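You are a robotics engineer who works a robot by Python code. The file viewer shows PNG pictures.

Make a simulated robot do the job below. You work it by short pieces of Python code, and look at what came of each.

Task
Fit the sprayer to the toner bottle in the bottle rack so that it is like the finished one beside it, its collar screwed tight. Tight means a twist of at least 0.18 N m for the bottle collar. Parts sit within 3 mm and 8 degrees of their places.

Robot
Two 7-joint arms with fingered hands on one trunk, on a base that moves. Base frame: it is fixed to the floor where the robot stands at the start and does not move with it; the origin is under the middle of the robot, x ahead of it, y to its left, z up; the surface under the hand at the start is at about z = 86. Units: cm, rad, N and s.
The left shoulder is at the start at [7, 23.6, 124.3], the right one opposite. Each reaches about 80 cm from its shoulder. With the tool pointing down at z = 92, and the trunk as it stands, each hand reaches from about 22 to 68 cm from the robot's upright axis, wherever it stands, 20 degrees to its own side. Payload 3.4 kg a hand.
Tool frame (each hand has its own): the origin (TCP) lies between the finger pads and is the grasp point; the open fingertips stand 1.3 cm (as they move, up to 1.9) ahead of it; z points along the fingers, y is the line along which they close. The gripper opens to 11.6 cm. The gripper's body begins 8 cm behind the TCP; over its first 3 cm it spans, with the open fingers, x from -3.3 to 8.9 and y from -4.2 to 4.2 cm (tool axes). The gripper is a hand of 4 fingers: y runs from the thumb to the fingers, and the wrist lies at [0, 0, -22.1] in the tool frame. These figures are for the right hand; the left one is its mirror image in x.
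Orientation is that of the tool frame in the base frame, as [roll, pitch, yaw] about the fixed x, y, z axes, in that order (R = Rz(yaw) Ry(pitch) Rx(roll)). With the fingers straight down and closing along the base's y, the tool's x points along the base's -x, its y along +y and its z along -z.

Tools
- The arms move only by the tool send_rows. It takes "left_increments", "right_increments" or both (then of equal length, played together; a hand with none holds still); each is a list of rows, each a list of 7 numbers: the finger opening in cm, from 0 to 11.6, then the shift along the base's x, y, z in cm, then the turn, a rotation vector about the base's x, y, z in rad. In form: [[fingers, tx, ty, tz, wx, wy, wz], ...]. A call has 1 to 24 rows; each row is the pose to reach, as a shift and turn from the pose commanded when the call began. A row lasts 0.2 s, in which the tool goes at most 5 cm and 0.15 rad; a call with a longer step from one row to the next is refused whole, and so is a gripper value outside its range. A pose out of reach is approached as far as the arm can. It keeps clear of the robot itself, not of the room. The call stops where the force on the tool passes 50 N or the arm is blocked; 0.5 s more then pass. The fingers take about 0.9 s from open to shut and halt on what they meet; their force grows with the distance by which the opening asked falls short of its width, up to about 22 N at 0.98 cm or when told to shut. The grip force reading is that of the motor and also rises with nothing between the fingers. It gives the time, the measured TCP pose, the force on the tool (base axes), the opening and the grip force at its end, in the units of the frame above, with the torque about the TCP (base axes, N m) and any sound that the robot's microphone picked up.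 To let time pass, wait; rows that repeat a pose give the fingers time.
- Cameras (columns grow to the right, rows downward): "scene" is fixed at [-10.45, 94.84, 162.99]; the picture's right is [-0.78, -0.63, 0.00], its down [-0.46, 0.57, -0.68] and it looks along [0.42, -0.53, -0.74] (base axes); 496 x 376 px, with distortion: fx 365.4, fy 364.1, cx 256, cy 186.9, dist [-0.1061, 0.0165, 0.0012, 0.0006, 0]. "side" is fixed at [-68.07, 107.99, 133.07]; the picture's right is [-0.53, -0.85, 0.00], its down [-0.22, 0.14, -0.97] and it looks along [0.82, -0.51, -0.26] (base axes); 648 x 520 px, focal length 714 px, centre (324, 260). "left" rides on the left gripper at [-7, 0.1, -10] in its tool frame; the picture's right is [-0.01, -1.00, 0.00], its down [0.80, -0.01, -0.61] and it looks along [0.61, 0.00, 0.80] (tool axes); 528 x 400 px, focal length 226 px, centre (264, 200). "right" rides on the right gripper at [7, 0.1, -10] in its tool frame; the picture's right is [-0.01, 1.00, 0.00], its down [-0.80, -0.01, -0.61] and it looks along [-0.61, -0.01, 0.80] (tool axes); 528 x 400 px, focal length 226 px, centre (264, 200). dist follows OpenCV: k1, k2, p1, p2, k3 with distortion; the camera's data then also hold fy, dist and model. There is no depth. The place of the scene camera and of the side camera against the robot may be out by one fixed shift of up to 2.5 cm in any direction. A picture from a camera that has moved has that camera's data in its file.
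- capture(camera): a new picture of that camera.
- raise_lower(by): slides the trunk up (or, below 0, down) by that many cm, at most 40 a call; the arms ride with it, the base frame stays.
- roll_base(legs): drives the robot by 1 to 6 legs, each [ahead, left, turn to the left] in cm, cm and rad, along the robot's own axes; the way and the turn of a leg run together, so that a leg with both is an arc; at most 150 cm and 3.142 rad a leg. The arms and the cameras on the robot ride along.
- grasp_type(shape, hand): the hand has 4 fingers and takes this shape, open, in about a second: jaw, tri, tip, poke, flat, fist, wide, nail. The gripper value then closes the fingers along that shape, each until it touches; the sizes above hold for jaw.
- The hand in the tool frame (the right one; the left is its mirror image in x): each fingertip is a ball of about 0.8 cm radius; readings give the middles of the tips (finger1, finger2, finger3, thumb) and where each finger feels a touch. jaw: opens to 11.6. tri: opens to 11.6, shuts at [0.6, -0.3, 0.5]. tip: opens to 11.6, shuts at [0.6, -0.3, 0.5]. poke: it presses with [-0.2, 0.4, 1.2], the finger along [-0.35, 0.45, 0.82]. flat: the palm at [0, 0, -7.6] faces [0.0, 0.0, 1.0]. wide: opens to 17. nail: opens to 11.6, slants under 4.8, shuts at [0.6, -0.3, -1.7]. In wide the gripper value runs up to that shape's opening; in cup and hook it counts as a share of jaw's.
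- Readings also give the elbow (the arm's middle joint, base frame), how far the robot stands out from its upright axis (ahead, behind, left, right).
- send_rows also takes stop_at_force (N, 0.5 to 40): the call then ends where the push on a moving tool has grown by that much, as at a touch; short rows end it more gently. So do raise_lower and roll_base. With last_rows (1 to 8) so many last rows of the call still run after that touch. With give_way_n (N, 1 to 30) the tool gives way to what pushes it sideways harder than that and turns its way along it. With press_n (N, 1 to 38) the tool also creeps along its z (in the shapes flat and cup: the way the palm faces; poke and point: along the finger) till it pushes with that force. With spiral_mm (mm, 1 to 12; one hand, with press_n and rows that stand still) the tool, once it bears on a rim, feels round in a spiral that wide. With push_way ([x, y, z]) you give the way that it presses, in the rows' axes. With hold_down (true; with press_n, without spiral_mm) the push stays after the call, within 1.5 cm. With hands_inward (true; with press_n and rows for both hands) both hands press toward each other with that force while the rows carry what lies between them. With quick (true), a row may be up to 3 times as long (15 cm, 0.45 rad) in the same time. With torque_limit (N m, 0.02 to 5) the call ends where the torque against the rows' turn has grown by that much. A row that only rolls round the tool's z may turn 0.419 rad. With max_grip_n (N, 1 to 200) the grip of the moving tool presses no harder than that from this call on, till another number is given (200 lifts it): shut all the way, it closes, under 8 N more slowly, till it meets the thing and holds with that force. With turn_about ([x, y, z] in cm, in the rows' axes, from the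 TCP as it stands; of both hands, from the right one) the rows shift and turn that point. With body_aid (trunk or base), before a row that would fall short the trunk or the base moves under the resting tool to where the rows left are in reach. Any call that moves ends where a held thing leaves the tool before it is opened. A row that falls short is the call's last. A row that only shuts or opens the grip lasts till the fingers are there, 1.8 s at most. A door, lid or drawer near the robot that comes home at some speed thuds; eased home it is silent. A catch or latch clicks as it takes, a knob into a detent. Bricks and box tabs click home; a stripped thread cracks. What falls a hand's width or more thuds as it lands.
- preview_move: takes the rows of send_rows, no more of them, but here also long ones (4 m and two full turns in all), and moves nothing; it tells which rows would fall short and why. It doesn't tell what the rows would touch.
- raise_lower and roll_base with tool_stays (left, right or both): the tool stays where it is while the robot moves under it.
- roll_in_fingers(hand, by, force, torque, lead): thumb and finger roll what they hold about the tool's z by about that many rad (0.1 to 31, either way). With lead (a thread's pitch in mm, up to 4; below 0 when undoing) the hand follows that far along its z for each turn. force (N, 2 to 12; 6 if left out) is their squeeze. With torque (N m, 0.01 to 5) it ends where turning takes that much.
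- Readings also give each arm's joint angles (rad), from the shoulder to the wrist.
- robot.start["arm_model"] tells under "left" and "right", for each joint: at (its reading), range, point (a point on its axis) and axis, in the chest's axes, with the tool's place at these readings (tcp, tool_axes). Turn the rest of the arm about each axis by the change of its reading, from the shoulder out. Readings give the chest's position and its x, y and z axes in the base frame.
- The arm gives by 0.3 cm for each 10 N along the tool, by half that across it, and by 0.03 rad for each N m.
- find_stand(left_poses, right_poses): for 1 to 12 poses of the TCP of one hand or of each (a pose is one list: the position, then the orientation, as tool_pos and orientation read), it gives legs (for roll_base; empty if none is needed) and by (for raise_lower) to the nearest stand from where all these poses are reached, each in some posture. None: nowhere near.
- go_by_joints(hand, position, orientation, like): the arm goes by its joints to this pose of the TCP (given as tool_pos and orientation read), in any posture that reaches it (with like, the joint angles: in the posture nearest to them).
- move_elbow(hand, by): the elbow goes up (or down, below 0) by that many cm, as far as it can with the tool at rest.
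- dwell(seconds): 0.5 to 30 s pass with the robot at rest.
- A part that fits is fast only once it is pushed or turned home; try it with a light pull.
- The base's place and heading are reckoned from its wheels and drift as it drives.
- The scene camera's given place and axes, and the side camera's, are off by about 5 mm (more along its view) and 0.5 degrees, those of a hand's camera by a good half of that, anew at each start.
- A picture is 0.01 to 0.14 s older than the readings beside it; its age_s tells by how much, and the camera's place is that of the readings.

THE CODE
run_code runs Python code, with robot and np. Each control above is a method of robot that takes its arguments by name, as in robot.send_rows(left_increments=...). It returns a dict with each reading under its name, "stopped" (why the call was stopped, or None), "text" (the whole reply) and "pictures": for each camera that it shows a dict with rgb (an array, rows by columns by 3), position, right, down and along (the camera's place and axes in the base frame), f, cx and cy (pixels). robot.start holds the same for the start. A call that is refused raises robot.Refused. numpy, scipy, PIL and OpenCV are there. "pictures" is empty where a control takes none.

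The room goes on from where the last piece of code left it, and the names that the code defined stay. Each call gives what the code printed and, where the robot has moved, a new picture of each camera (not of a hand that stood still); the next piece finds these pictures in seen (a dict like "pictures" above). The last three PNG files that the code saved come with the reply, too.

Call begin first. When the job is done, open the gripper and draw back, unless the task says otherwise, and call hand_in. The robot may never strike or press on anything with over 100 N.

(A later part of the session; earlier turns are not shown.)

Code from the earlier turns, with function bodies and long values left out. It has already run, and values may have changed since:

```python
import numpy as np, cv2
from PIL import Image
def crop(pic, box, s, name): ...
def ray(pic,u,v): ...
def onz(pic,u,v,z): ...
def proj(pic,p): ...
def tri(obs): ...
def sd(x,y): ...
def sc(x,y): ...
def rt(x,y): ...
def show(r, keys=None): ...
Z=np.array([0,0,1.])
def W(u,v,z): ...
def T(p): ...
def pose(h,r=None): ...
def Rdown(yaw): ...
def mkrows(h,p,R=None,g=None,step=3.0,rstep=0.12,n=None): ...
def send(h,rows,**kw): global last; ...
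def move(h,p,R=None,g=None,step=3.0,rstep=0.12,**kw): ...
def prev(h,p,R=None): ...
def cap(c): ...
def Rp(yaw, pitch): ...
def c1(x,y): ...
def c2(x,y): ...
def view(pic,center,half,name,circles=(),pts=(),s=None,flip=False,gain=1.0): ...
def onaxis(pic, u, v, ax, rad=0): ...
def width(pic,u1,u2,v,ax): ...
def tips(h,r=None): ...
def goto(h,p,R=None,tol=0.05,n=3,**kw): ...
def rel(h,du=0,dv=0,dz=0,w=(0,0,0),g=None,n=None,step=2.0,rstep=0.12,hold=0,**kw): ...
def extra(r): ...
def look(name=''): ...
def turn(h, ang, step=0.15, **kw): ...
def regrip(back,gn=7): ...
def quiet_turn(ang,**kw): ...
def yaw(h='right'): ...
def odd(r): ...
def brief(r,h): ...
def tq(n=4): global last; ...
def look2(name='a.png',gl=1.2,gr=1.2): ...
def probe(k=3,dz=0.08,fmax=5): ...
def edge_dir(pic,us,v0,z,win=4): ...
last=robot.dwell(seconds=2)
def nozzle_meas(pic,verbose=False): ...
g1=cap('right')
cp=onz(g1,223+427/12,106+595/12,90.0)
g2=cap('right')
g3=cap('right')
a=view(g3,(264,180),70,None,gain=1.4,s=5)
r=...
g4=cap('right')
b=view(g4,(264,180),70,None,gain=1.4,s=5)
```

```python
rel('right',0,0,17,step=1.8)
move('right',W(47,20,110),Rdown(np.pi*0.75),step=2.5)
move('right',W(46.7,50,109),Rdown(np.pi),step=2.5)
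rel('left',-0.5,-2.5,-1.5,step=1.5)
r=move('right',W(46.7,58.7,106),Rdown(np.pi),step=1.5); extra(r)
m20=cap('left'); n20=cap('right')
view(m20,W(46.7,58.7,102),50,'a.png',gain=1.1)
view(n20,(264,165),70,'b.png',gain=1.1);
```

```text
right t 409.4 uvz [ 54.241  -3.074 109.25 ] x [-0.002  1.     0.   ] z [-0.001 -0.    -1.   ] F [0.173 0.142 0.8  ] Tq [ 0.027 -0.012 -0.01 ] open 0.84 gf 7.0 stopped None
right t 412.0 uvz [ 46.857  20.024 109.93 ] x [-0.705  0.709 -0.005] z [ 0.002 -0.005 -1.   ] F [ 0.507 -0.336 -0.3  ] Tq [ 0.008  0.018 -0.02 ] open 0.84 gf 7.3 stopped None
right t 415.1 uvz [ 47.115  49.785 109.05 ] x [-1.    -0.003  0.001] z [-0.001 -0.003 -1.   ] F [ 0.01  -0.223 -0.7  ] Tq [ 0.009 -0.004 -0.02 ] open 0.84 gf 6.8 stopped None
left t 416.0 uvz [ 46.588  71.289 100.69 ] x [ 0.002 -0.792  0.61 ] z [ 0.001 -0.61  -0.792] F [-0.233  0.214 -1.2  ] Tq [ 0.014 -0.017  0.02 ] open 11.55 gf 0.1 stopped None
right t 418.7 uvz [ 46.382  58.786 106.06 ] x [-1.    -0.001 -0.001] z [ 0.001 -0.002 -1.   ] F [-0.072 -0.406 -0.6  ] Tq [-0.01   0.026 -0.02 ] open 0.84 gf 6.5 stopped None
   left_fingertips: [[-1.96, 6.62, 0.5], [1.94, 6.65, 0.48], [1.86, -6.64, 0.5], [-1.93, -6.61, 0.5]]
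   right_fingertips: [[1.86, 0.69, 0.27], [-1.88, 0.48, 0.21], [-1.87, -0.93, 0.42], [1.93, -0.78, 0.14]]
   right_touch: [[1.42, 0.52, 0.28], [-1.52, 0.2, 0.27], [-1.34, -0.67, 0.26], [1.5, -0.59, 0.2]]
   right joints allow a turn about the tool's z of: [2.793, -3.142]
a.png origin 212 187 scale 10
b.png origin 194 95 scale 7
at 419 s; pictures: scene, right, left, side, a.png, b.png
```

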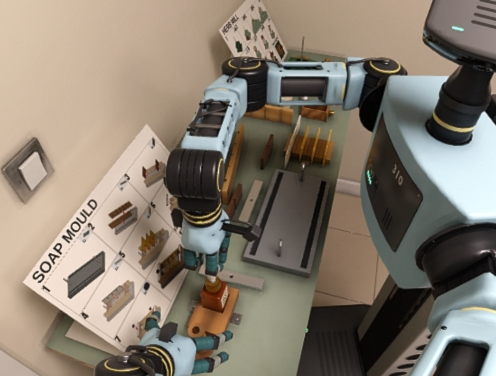

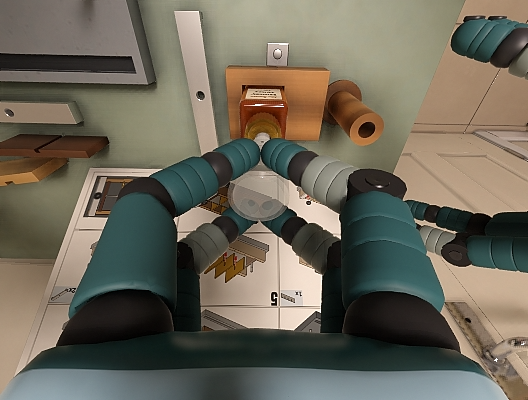

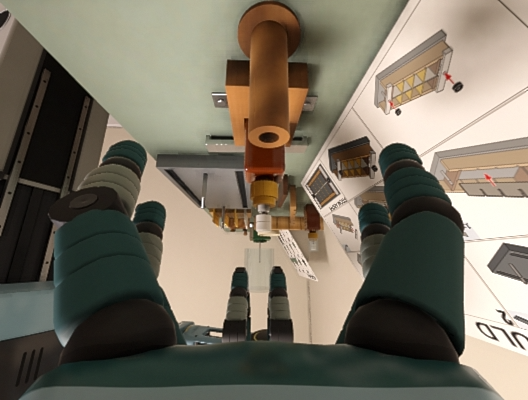

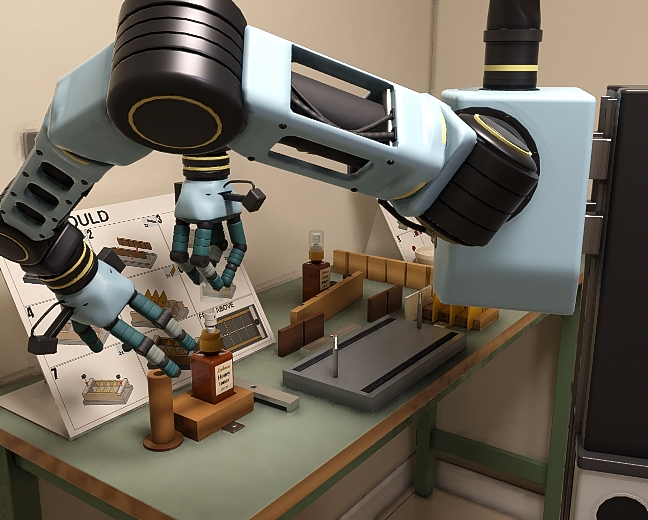

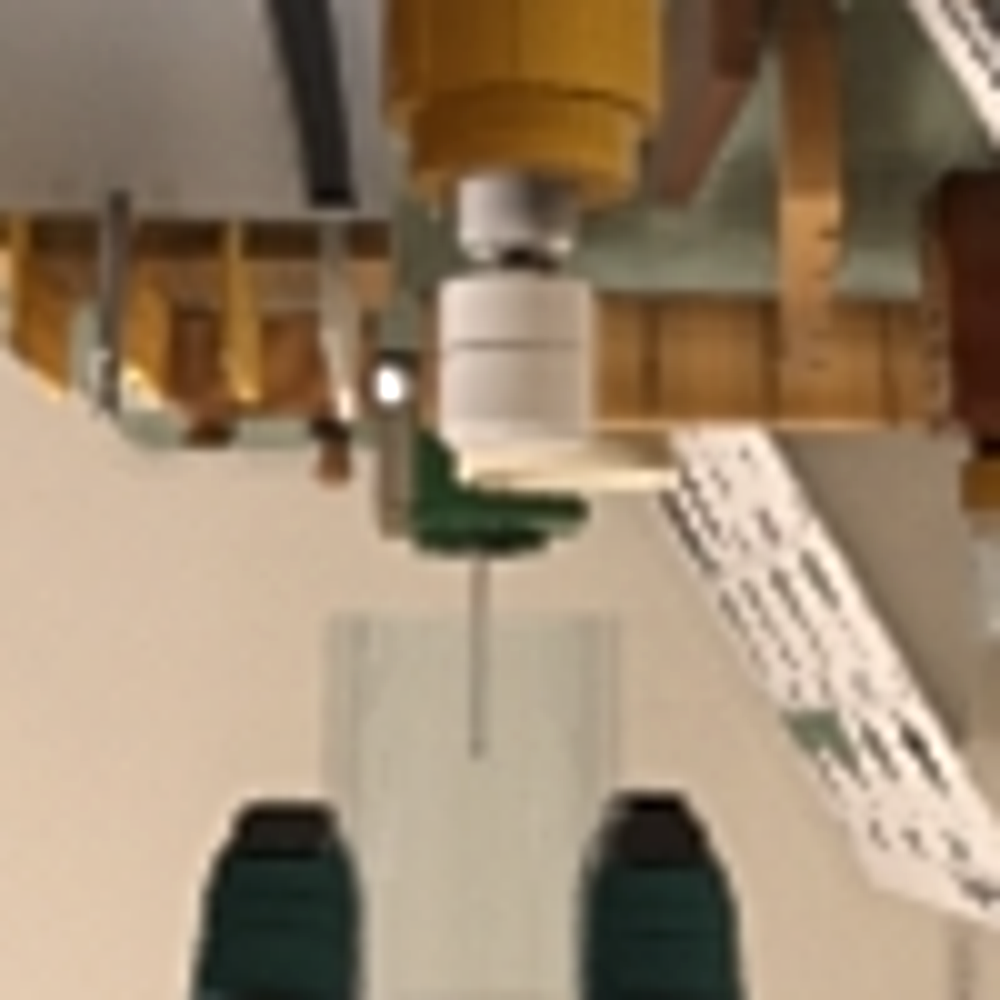

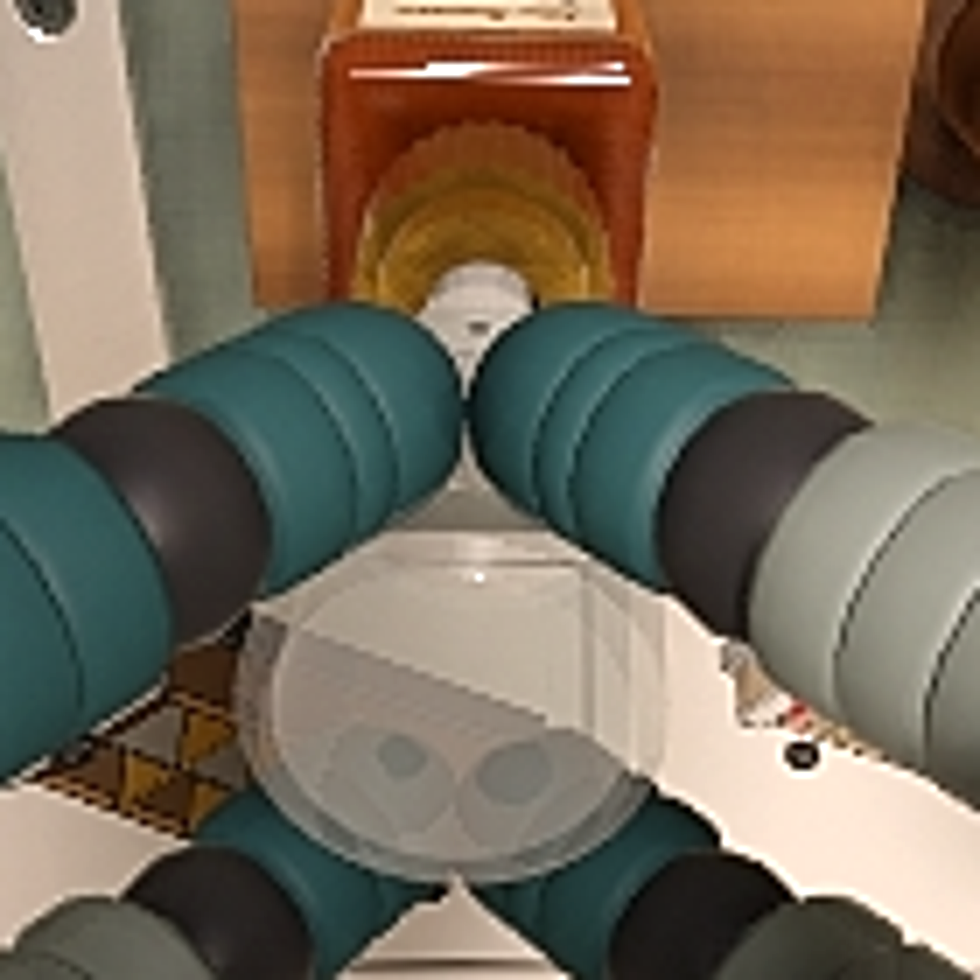

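```python
rel('right',0.4,0.22,-0.5,n=2)
s21=cap('side')
view(s21,(212,320),45,'c.png')
r=rel('right',0,0,-3.3,step=0.4,stop_at_force=2.5)
m21=cap('left'); n21=cap('right'); s22=cap('side')
a=view(m21,W(46.7,58.7,99.5),32,None,gain=1.1,s=12); b=view(s22,(212,328),24,None,s=16)
Image.fromarray(np.hstack([a,b])).save('a.png')
view(n21,(264,165),70,'b.png',gain=1.1);
```

```text
right t 419.5 uvz [ 46.657  59.157 105.51 ] x [-1.    -0.001  0.001] z [-0.001 -0.002 -1.   ] F [-0.183  0.082  0.1  ] Tq [ 0.013  0.005 -0.01 ] open 0.84 gf 6.4 stopped None
c.png origin 167 275 scale 11
right t 421.8 uvz [ 46.718  59.097 102.2  ] x [-1.    -0.001 -0.001] z [ 0.001 -0.002 -1.   ] F [-0.375  0.386 -0.2  ] Tq [-0.014  0.017  0.03 ] open 0.84 gf 7.1 stopped None
None origin 230 181 scale 12
None origin 188 304 scale 16
b.png origin 194 95 scale 7
at 422 s; pictures: scene, right, side, c.png, a.png, b.png
```

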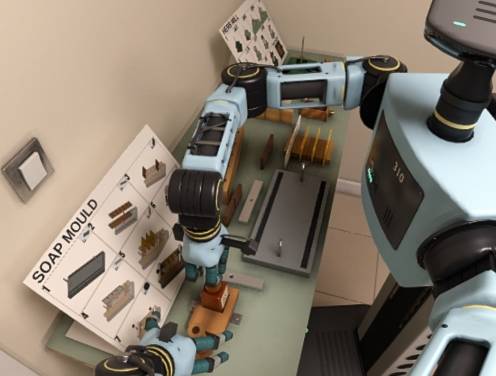

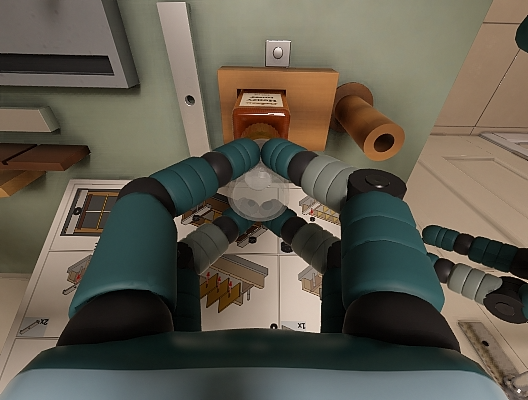

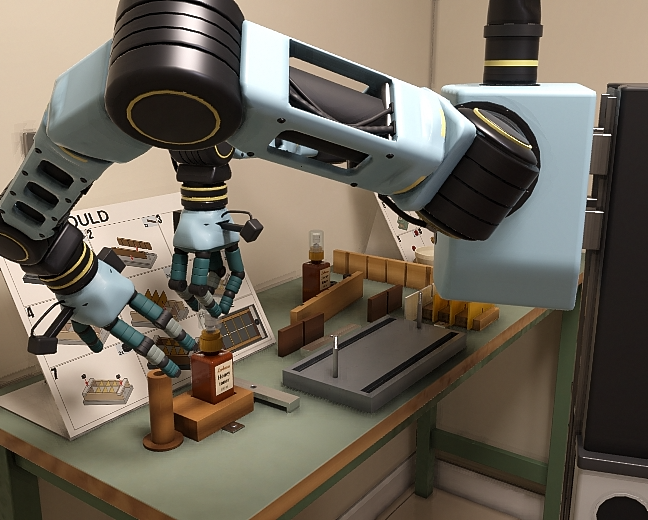

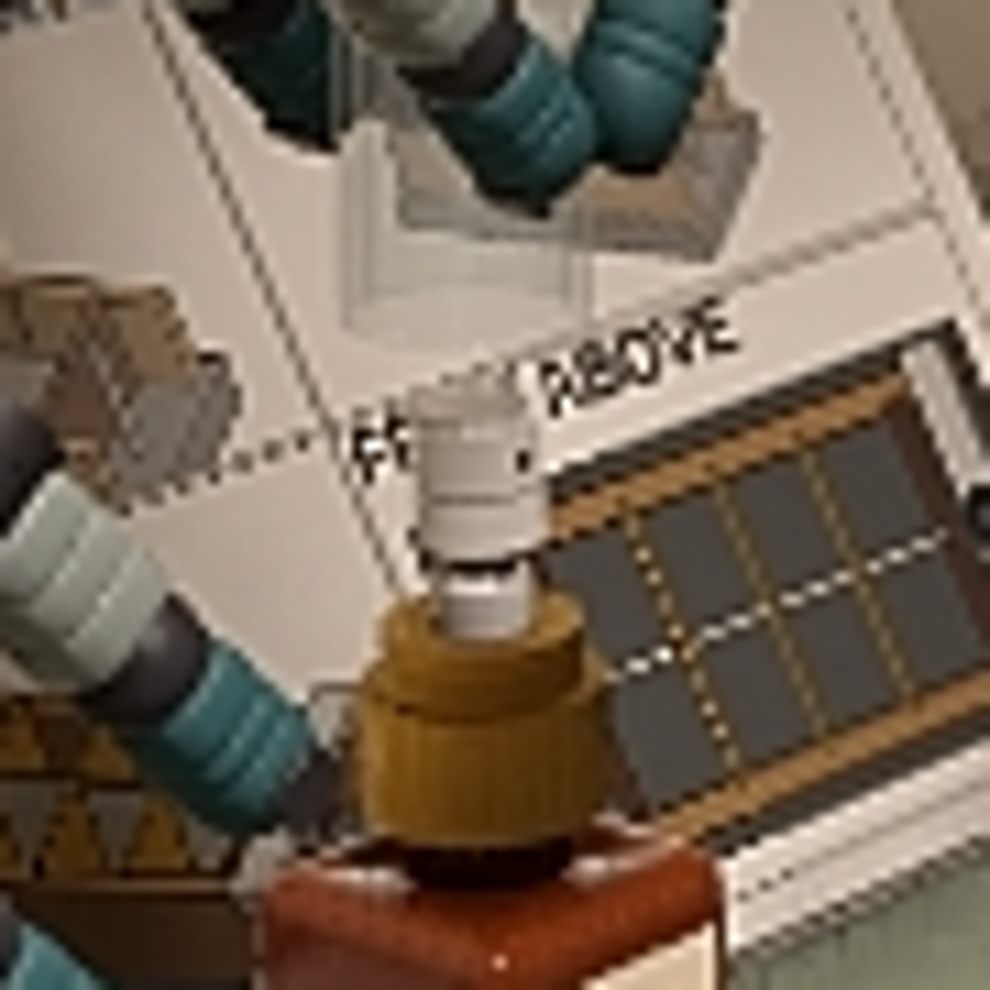

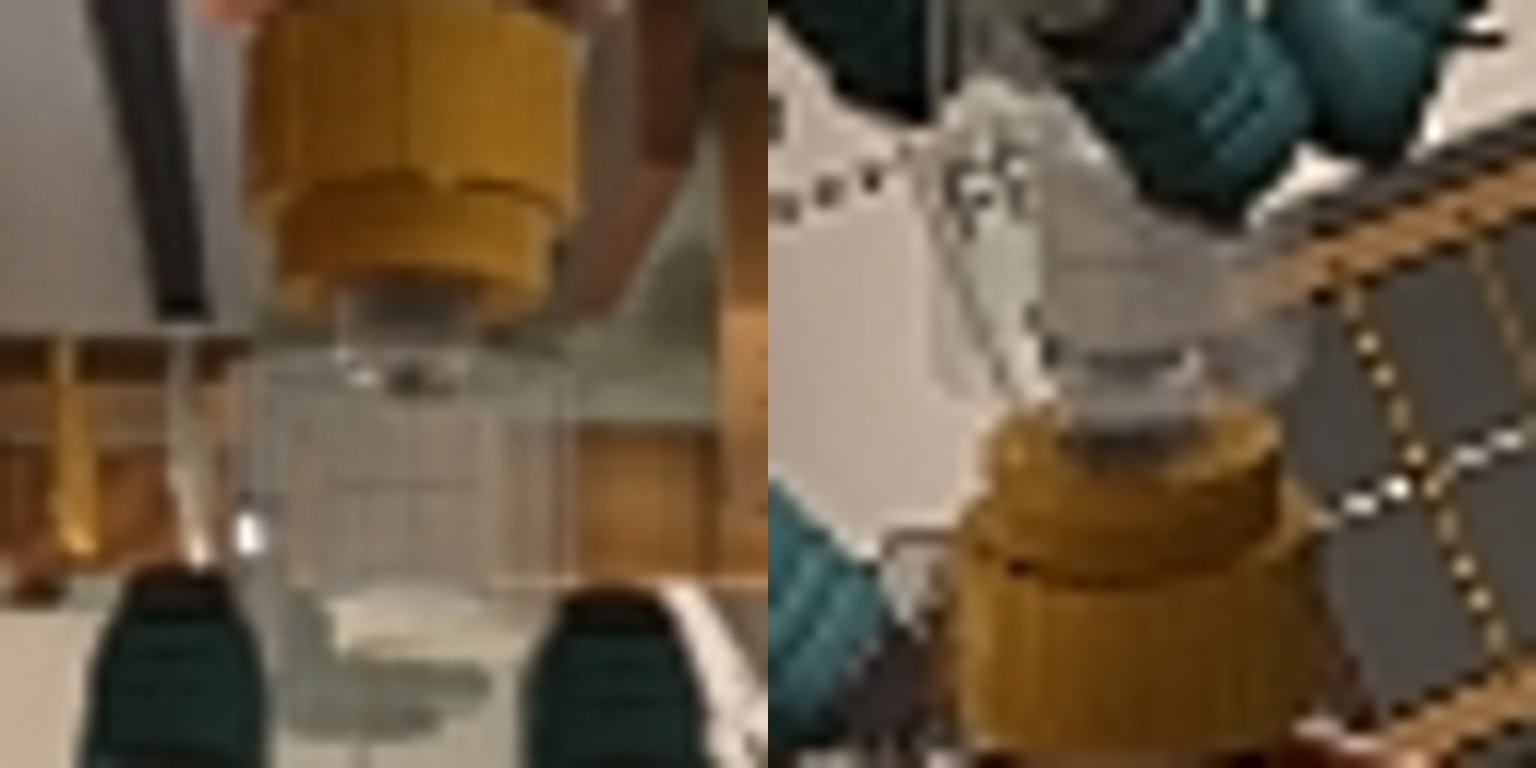

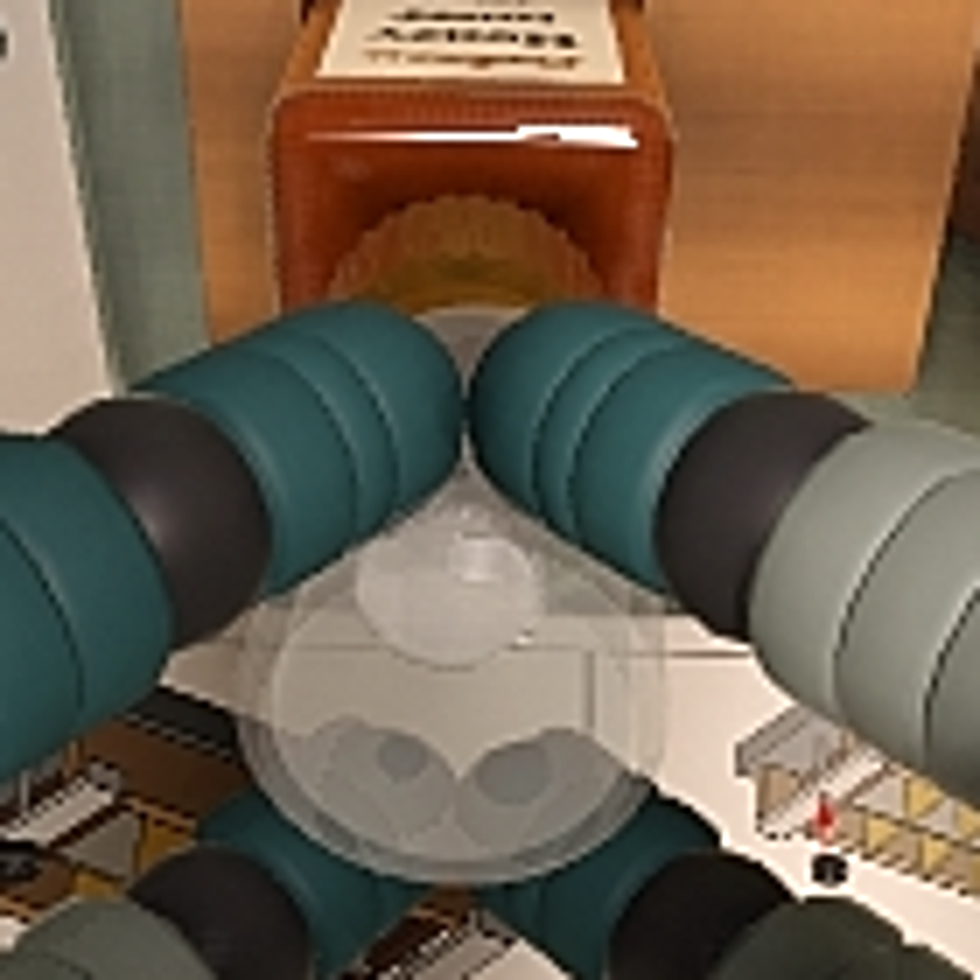

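```python
rel('right',0.05,-0.09,-0.15,n=1)
def look3(name='a.png'):
    m=cap('left'); s=cap('side')
    a=view(m,(262,208),32,None,gain=1.2,s=12); b=view(s,(212,331),24,None,s=16,gain=1.1)
    Image.fromarray(np.hstack([a,b])).save(name); return m,s
look3('a.png')
r=rel('right',0,0,-1.2,n=15,stop_at_force=2.5); extra(r)
look3('b.png');
```

```text
right t 422.3 uvz [ 46.841  59.129 102.02 ] x [-1.    -0.001  0.001] z [-0.001 -0.002 -1.   ] F [-0.629  0.062  0.   ] Tq [0.044 0.024 0.01 ] open 0.84 gf 6.9 stopped None
None origin 230 176 scale 12
None origin 188 307 scale 16
right t 424.9 uvz [ 46.852  58.982 101.5  ] x [-1.    -0.001  0.001] z [-0.001 -0.002 -1.   ] F [-1.552  0.693  1.   ] Tq [-0.012 -0.027  0.   ] open 0.85 gf 7.3 stopped stopped in row 10 (right hand): the force on the tool changed by as much as was asked; the commanded pose now lies on the row's line, as far along as the tool got
   left_fingertips: [[-1.96, 6.62, 0.5], [1.94, 6.65, 0.48], [1.86, -6.64, 0.5], [-1.93, -6.61, 0.5]]
   right_fingertips: [[1.86, 0.69, 0.27], [-1.88, 0.48, 0.21], [-1.87, -0.93, 0.42], [1.93, -0.78, 0.14]]
   right_touch: [[1.39, 0.55, 0.35], [-1.51, 0.17, 0.34], [-1.43, -0.56, 0.24], [1.42, -0.65, 0.18]]
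   right joints allow a turn about the tool's z of: [2.793, -3.142]
   stopped in row 10 (right hand): the force on the tool changed by as much as was asked; the commanded pose now lies on the row's line, as far along as the tool got
None origin 230 176 scale 12
None origin 188 307 scale 16
at 425 s; pictures: scene, right, side, a.png, b.png
```

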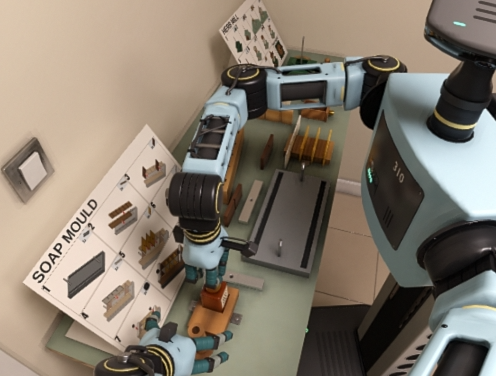

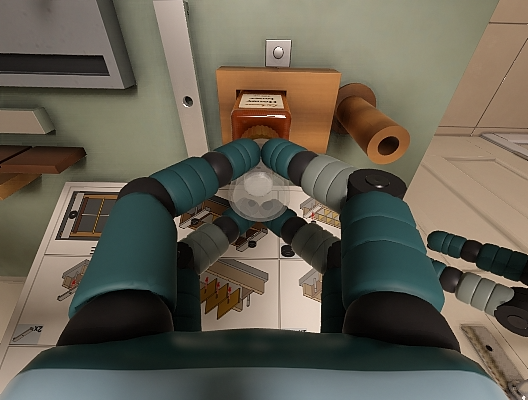

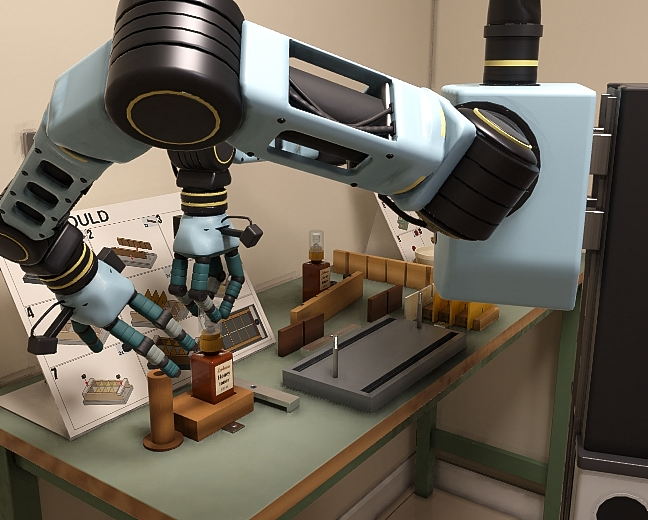

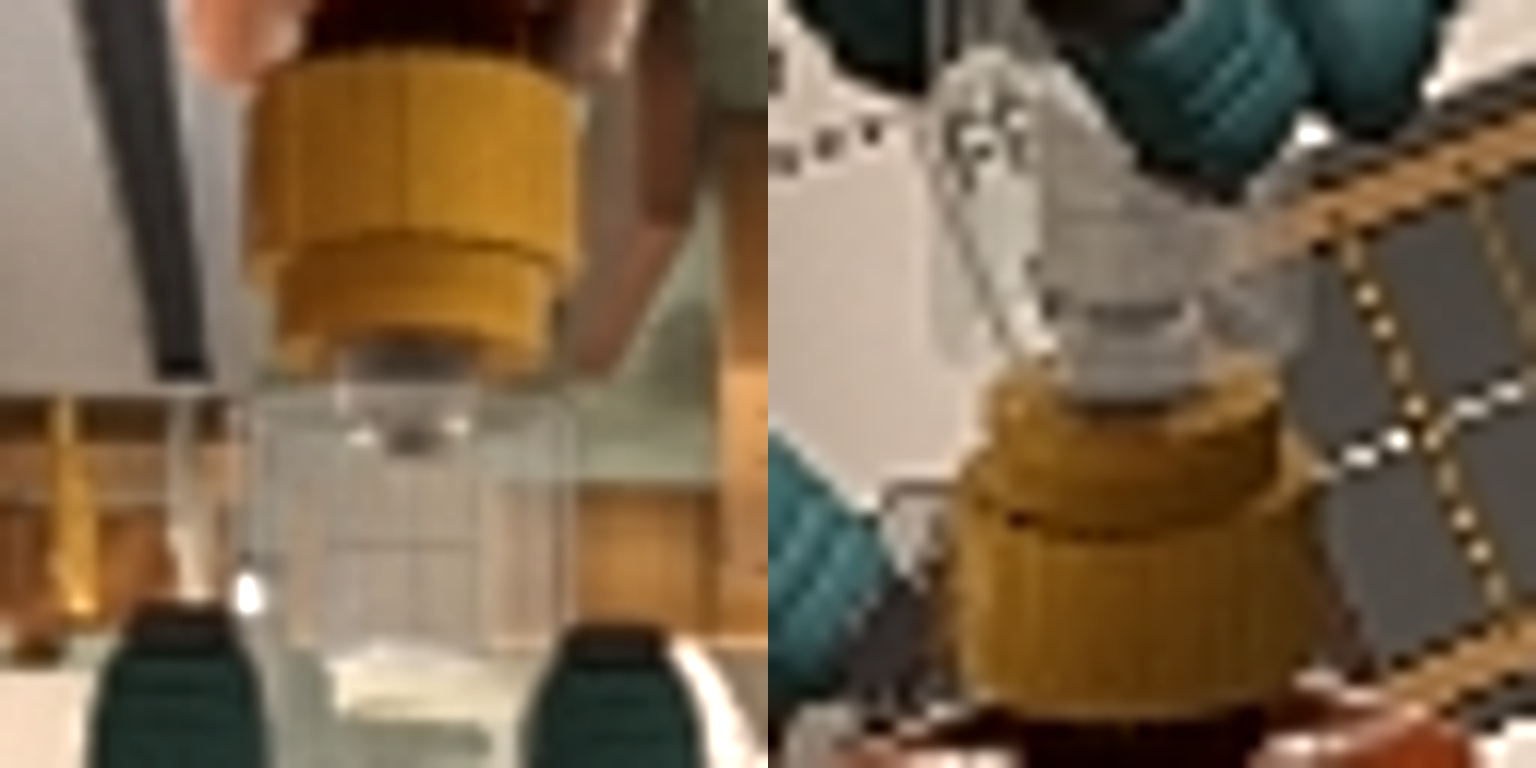

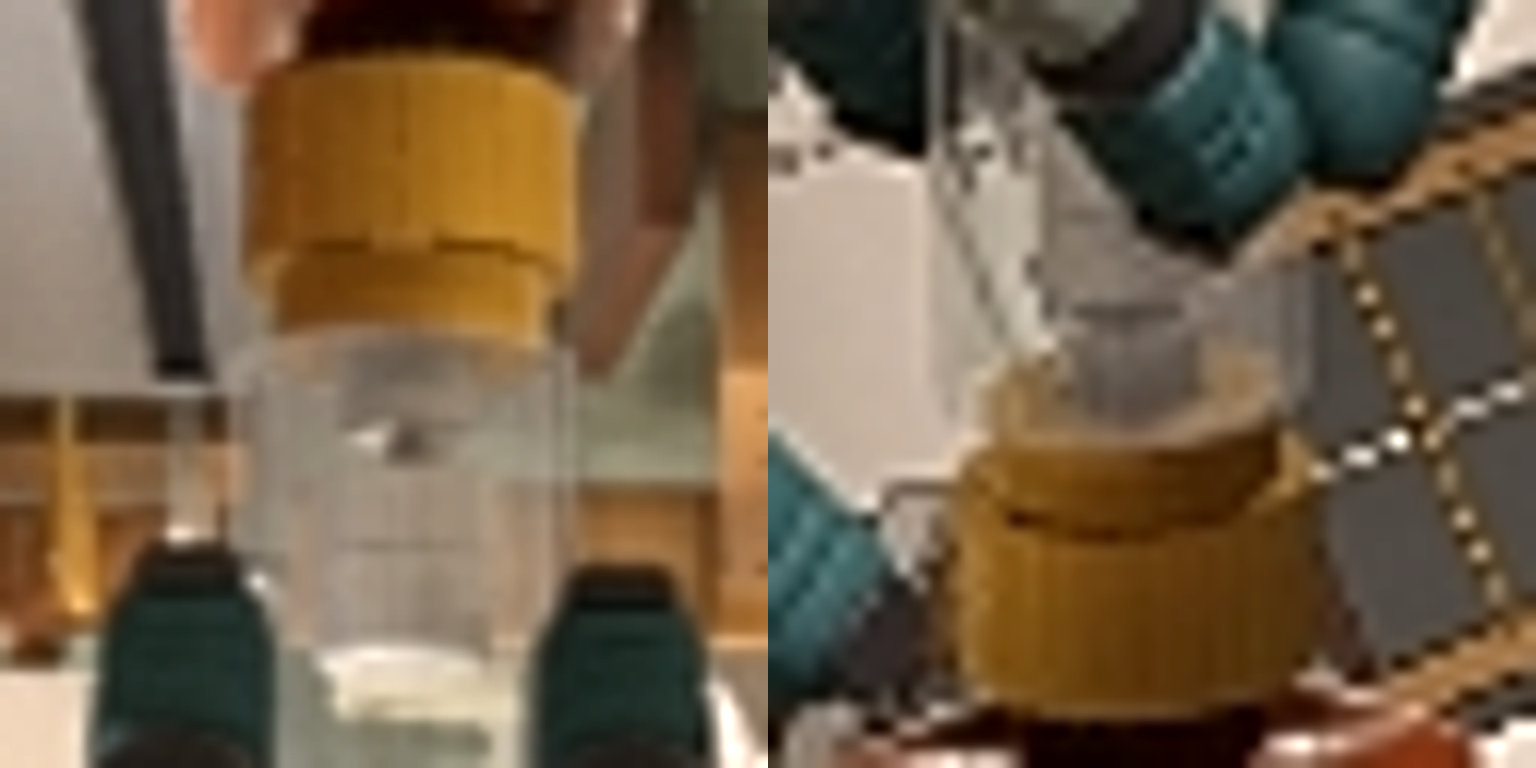

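```python
rel('right',0,0,0.3,n=2)
rel('right',0.02,-0.13,0,n=1,hold=1)
look3('a.png')
n22=cap('right'); view(n22,(264,165),60,'c.png',gain=1.1)
r=rel('right',0,0,-0.9,n=12,stop_at_force=4); extra(r)
look3('b.png');
```

```text
right t 425.7 uvz [ 46.901  59.091 101.73 ] x [-1.    -0.001 -0.001] z [ 0.001 -0.002 -1.   ] F [ 0.101 -0.264 -0.1  ] Tq [-0.019  0.03   0.02 ] open 0.85 gf 6.6 stopped None
right t 426.3 uvz [ 46.728  58.851 101.98 ] x [-1.    -0.001 -0.001] z [ 0.001 -0.002 -1.   ] F [ 0.254  0.324 -0.1  ] Tq [-0.028  0.035  0.   ] open 0.85 gf 7.1 stopped None
None origin 230 176 scale 12
None origin 188 307 scale 16
c.png origin 204 105 scale 8
right t 429.1 uvz [ 46.899  58.939 101.05 ] x [-1.    -0.001  0.001] z [-0.001 -0.002 -1.   ] F [ 0.365 -0.163  0.   ] Tq [ 0.037 -0.016 -0.01 ] open 0.84 gf 6.8 stopped None
   left_fingertips: [[-1.96, 6.62, 0.5], [1.94, 6.65, 0.48], [1.86, -6.64, 0.5], [-1.93, -6.61, 0.5]]
   right_fingertips: [[1.86, 0.69, 0.27], [-1.88, 0.48, 0.21], [-1.87, -0.93, 0.42], [1.93, -0.78, 0.14]]
   right_touch: [[1.45, 0.46, 0.34], [-1.55, 0.22, 0.34], [-1.37, -0.59, 0.3], [1.51, -0.65, 0.18]]
   right joints allow a turn about the tool's z of: [2.793, -3.142]
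None origin 230 176 scale 12
None origin 188 307 scale 16
at 429 s; pictures: scene, right, side, a.png, c.png, b.png
```

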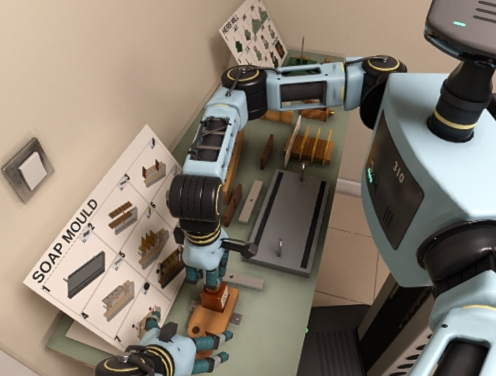

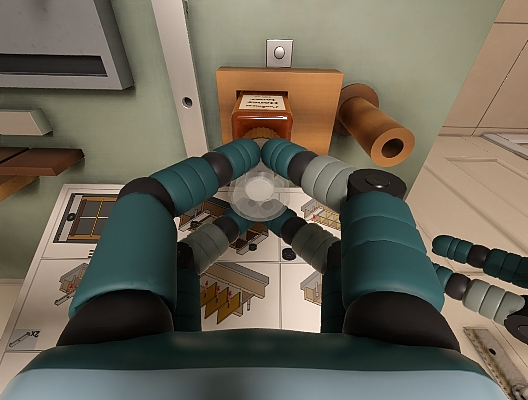

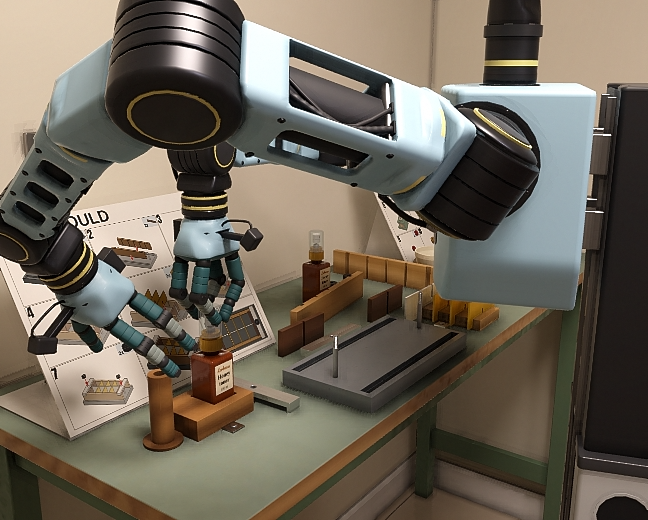

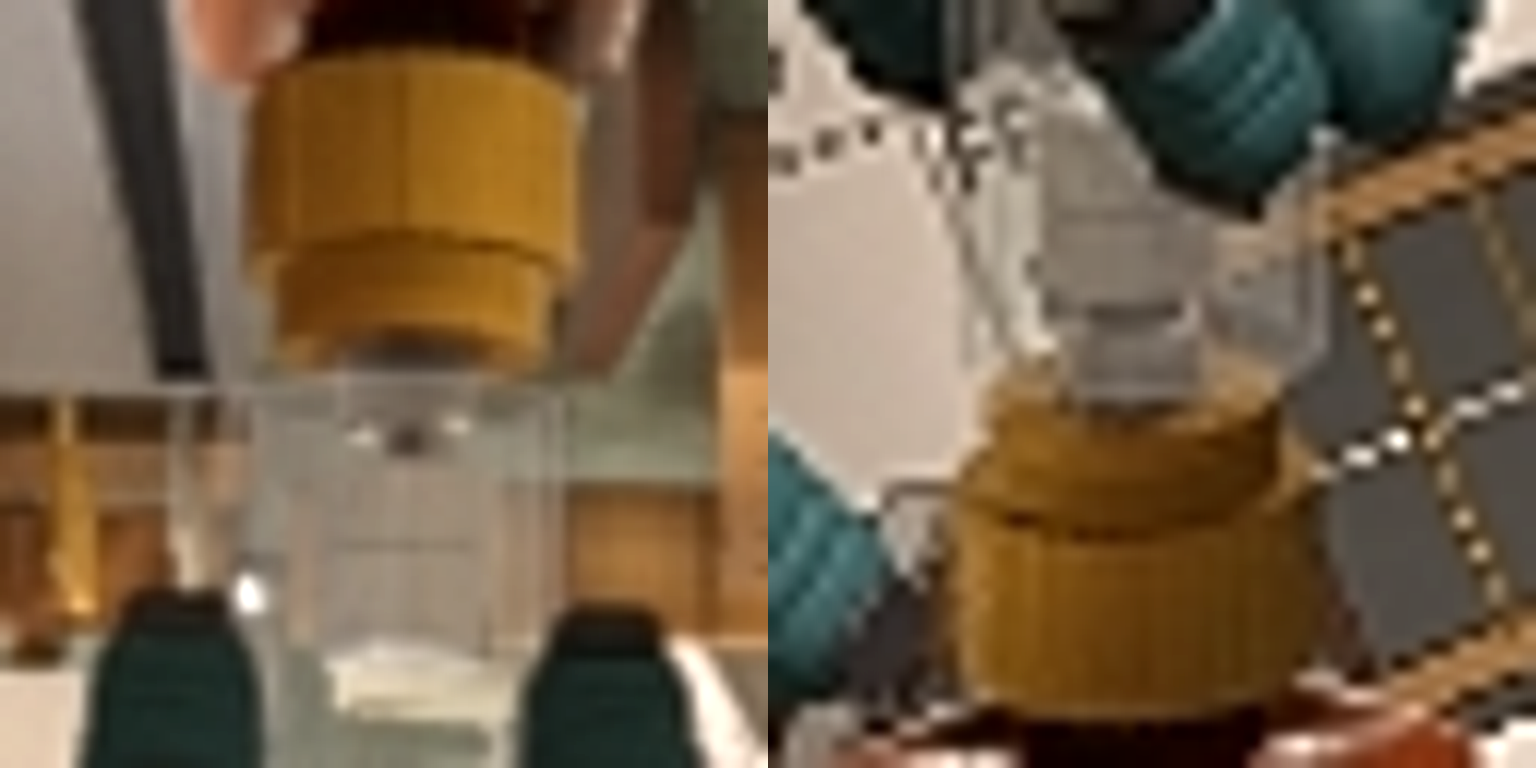

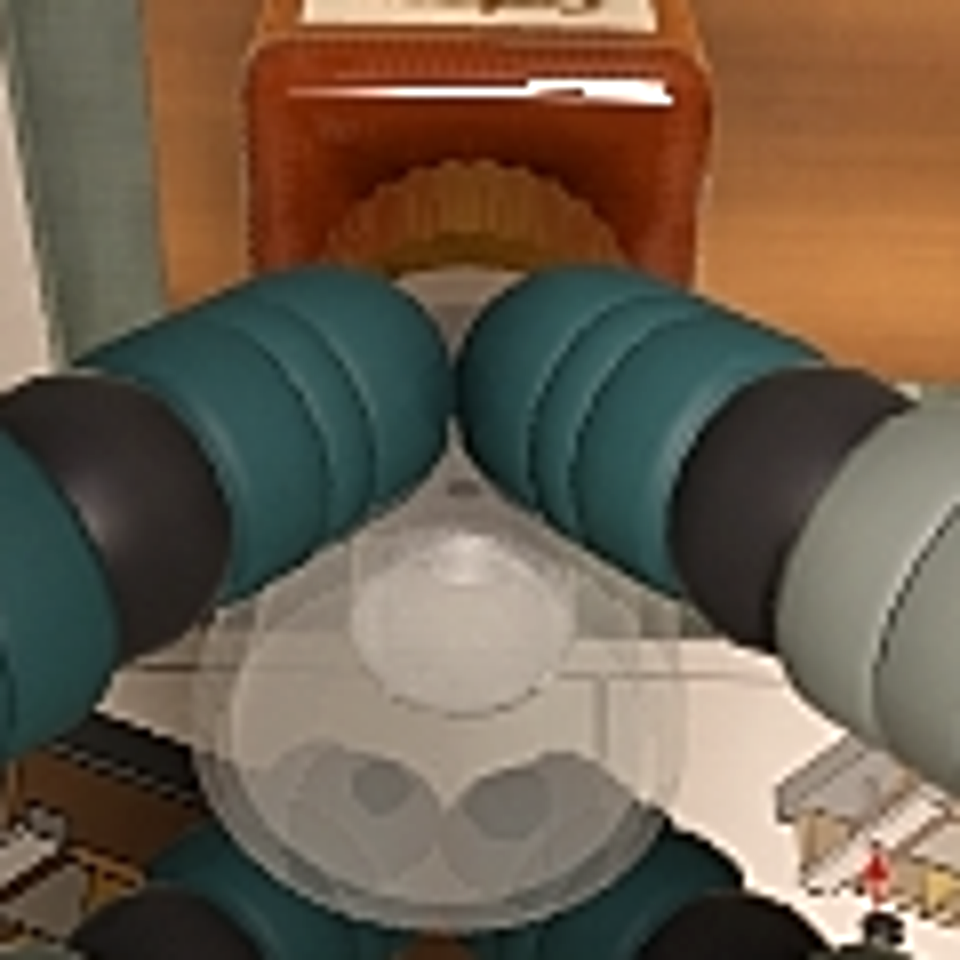

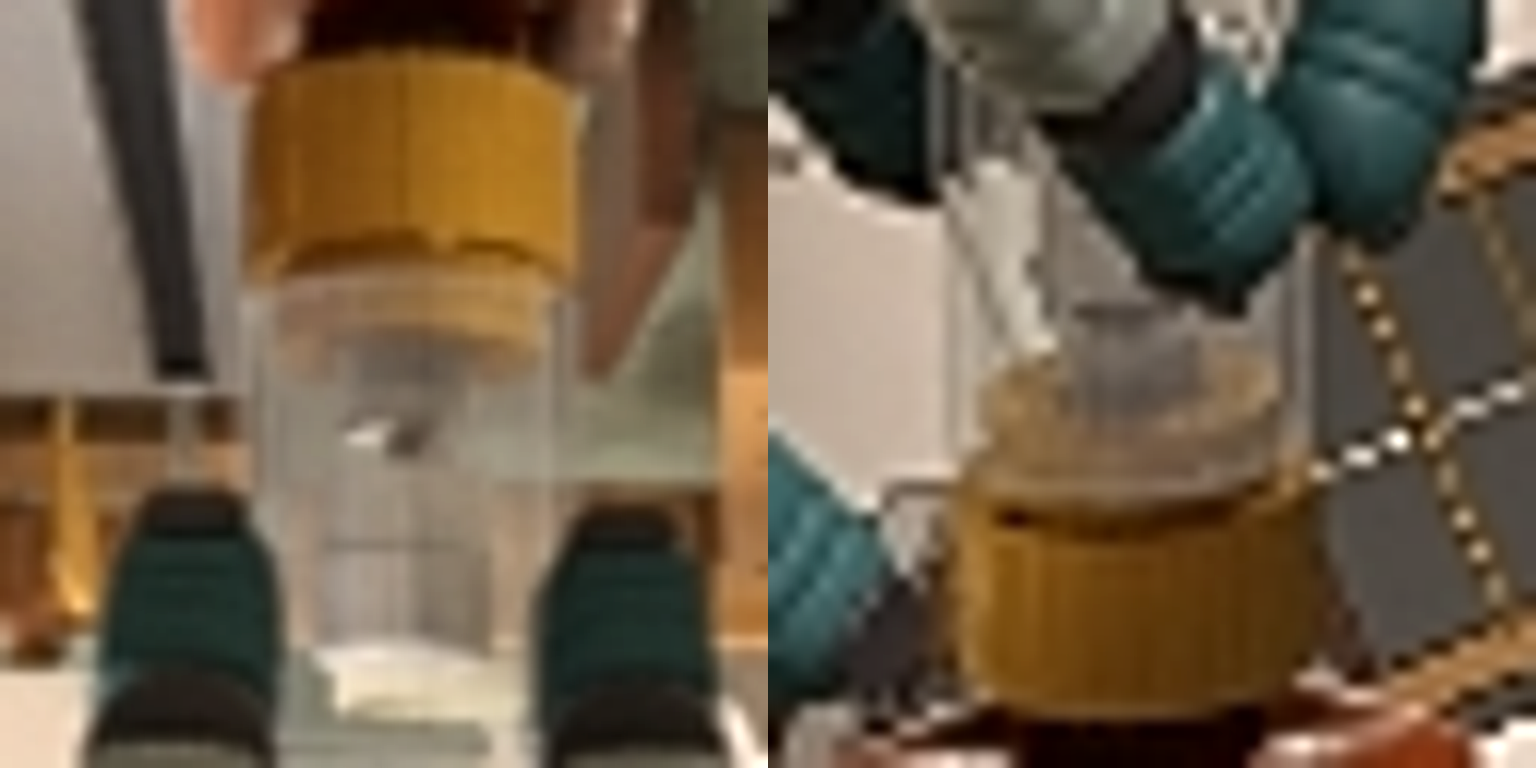

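```python
rel('right',g=0,hold=1,max_grip_n=10)
for i in range(8):
    r=rel('right',0,0,-0.13,n=2,hold=3); F=T(np.array(r['right_mean force'])); print('   mean',F, r['right_touch'])
    if 'heard' in r['text'] or F[2]>14: break
look3('a.png');
```

```text
right t 429.8 uvz [ 46.882  58.925 101.05 ] x [-1.    -0.001  0.001] z [-0.001 -0.002 -1.   ] F [-0.956 -0.668 -0.1  ] Tq [ 0.018 -0.008 -0.02 ] open 0.75 gf 10.2 stopped None
right t 430.9 uvz [ 46.962  58.933 100.83 ] x [-1.    -0.001  0.001] z [-0.001 -0.002 -1.   ] F [0.61  0.385 0.5  ] Tq [ 0.027 -0.012  0.02 ] open 0.76 gf 9.8 stopped None
   mean [ 0.409  0.277 -0.28 ] [[1.38, 0.4, 0.35], [-1.46, 0.18, 0.3], [-1.5, -0.69, 0.32], [1.64, -0.51, 0.09]]
right t 432.0 uvz [ 46.707  58.828 100.76 ] x [-1.    -0.001 -0.001] z [ 0.001 -0.002 -1.   ] F [0.499 0.872 2.   ] Tq [ 0.03  -0.079  0.   ] open 0.76 gf 10.3 stopped None
   mean [0.22  0.296 1.59 ] [[1.35, 0.39, 0.36], [-1.45, 0.15, 0.42], [-1.52, -0.64, 0.25], [1.61, -0.49, 0.26]]
right t 433.1 uvz [ 46.713  58.792 100.74 ] x [-1.    -0.001 -0.001] z [ 0.001 -0.002 -1.   ] F [0.996 0.76  3.7  ] Tq [-0.017 -0.014 -0.01 ] open 0.76 gf 10.5 stopped None
   mean [0.277 0.84  3.34 ] [[1.5, 0.35, 0.22], [-1.43, 0.29, 0.38], [-1.5, -0.56, 0.33], [1.63, -0.51, 0.2]]
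right t 434.2 uvz [ 46.706  58.85  100.71 ] x [-1.    -0.002 -0.002] z [ 0.002 -0.001 -1.   ] F [0.46  1.766 6.3  ] Tq [-0.022 -0.001  0.01 ] open 0.76 gf 10.0 stopped None
   mean [0.249 1.367 5.61 ] [[1.51, 0.45, 0.39], [-1.48, 0.2, 0.39], [-1.54, -0.56, 0.33], [1.59, -0.58, 0.17]]
right t 435.3 uvz [ 46.707  58.828 100.71 ] x [-1.    -0.002 -0.002] z [ 0.002 -0.001 -1.   ] F [-0.047  2.102  5.8  ] Tq [ 0.034 -0.07   0.01 ] open 0.79 gf 9.8 stopped None
   mean [0.111 1.67  6.78 ] [[1.44, 0.43, 0.34], [-1.52, 0.15, 0.37], [-1.46, -0.58, 0.28], [1.57, -0.49, 0.23]]
right t 436.4 uvz [ 46.735  58.891 100.59 ] x [-1.    -0.002 -0.002] z [ 0.002 -0.001 -1.   ] F [ 0.53   1.187 10.6  ] Tq [-0.028 -0.086 -0.03 ] open 0.79 gf 10.3 stopped None
  !! heard: snap
   mean [ 0.     1.325 10.63 ] [[1.4, 0.42, 0.26], [-1.52, 0.23, 0.47], [-1.48, -0.59, 0.25], [1.58, -0.46, 0.17]]
None origin 230 176 scale 12
None origin 188 307 scale 16
at 436 s; pictures: scene, right, side, a.png
```

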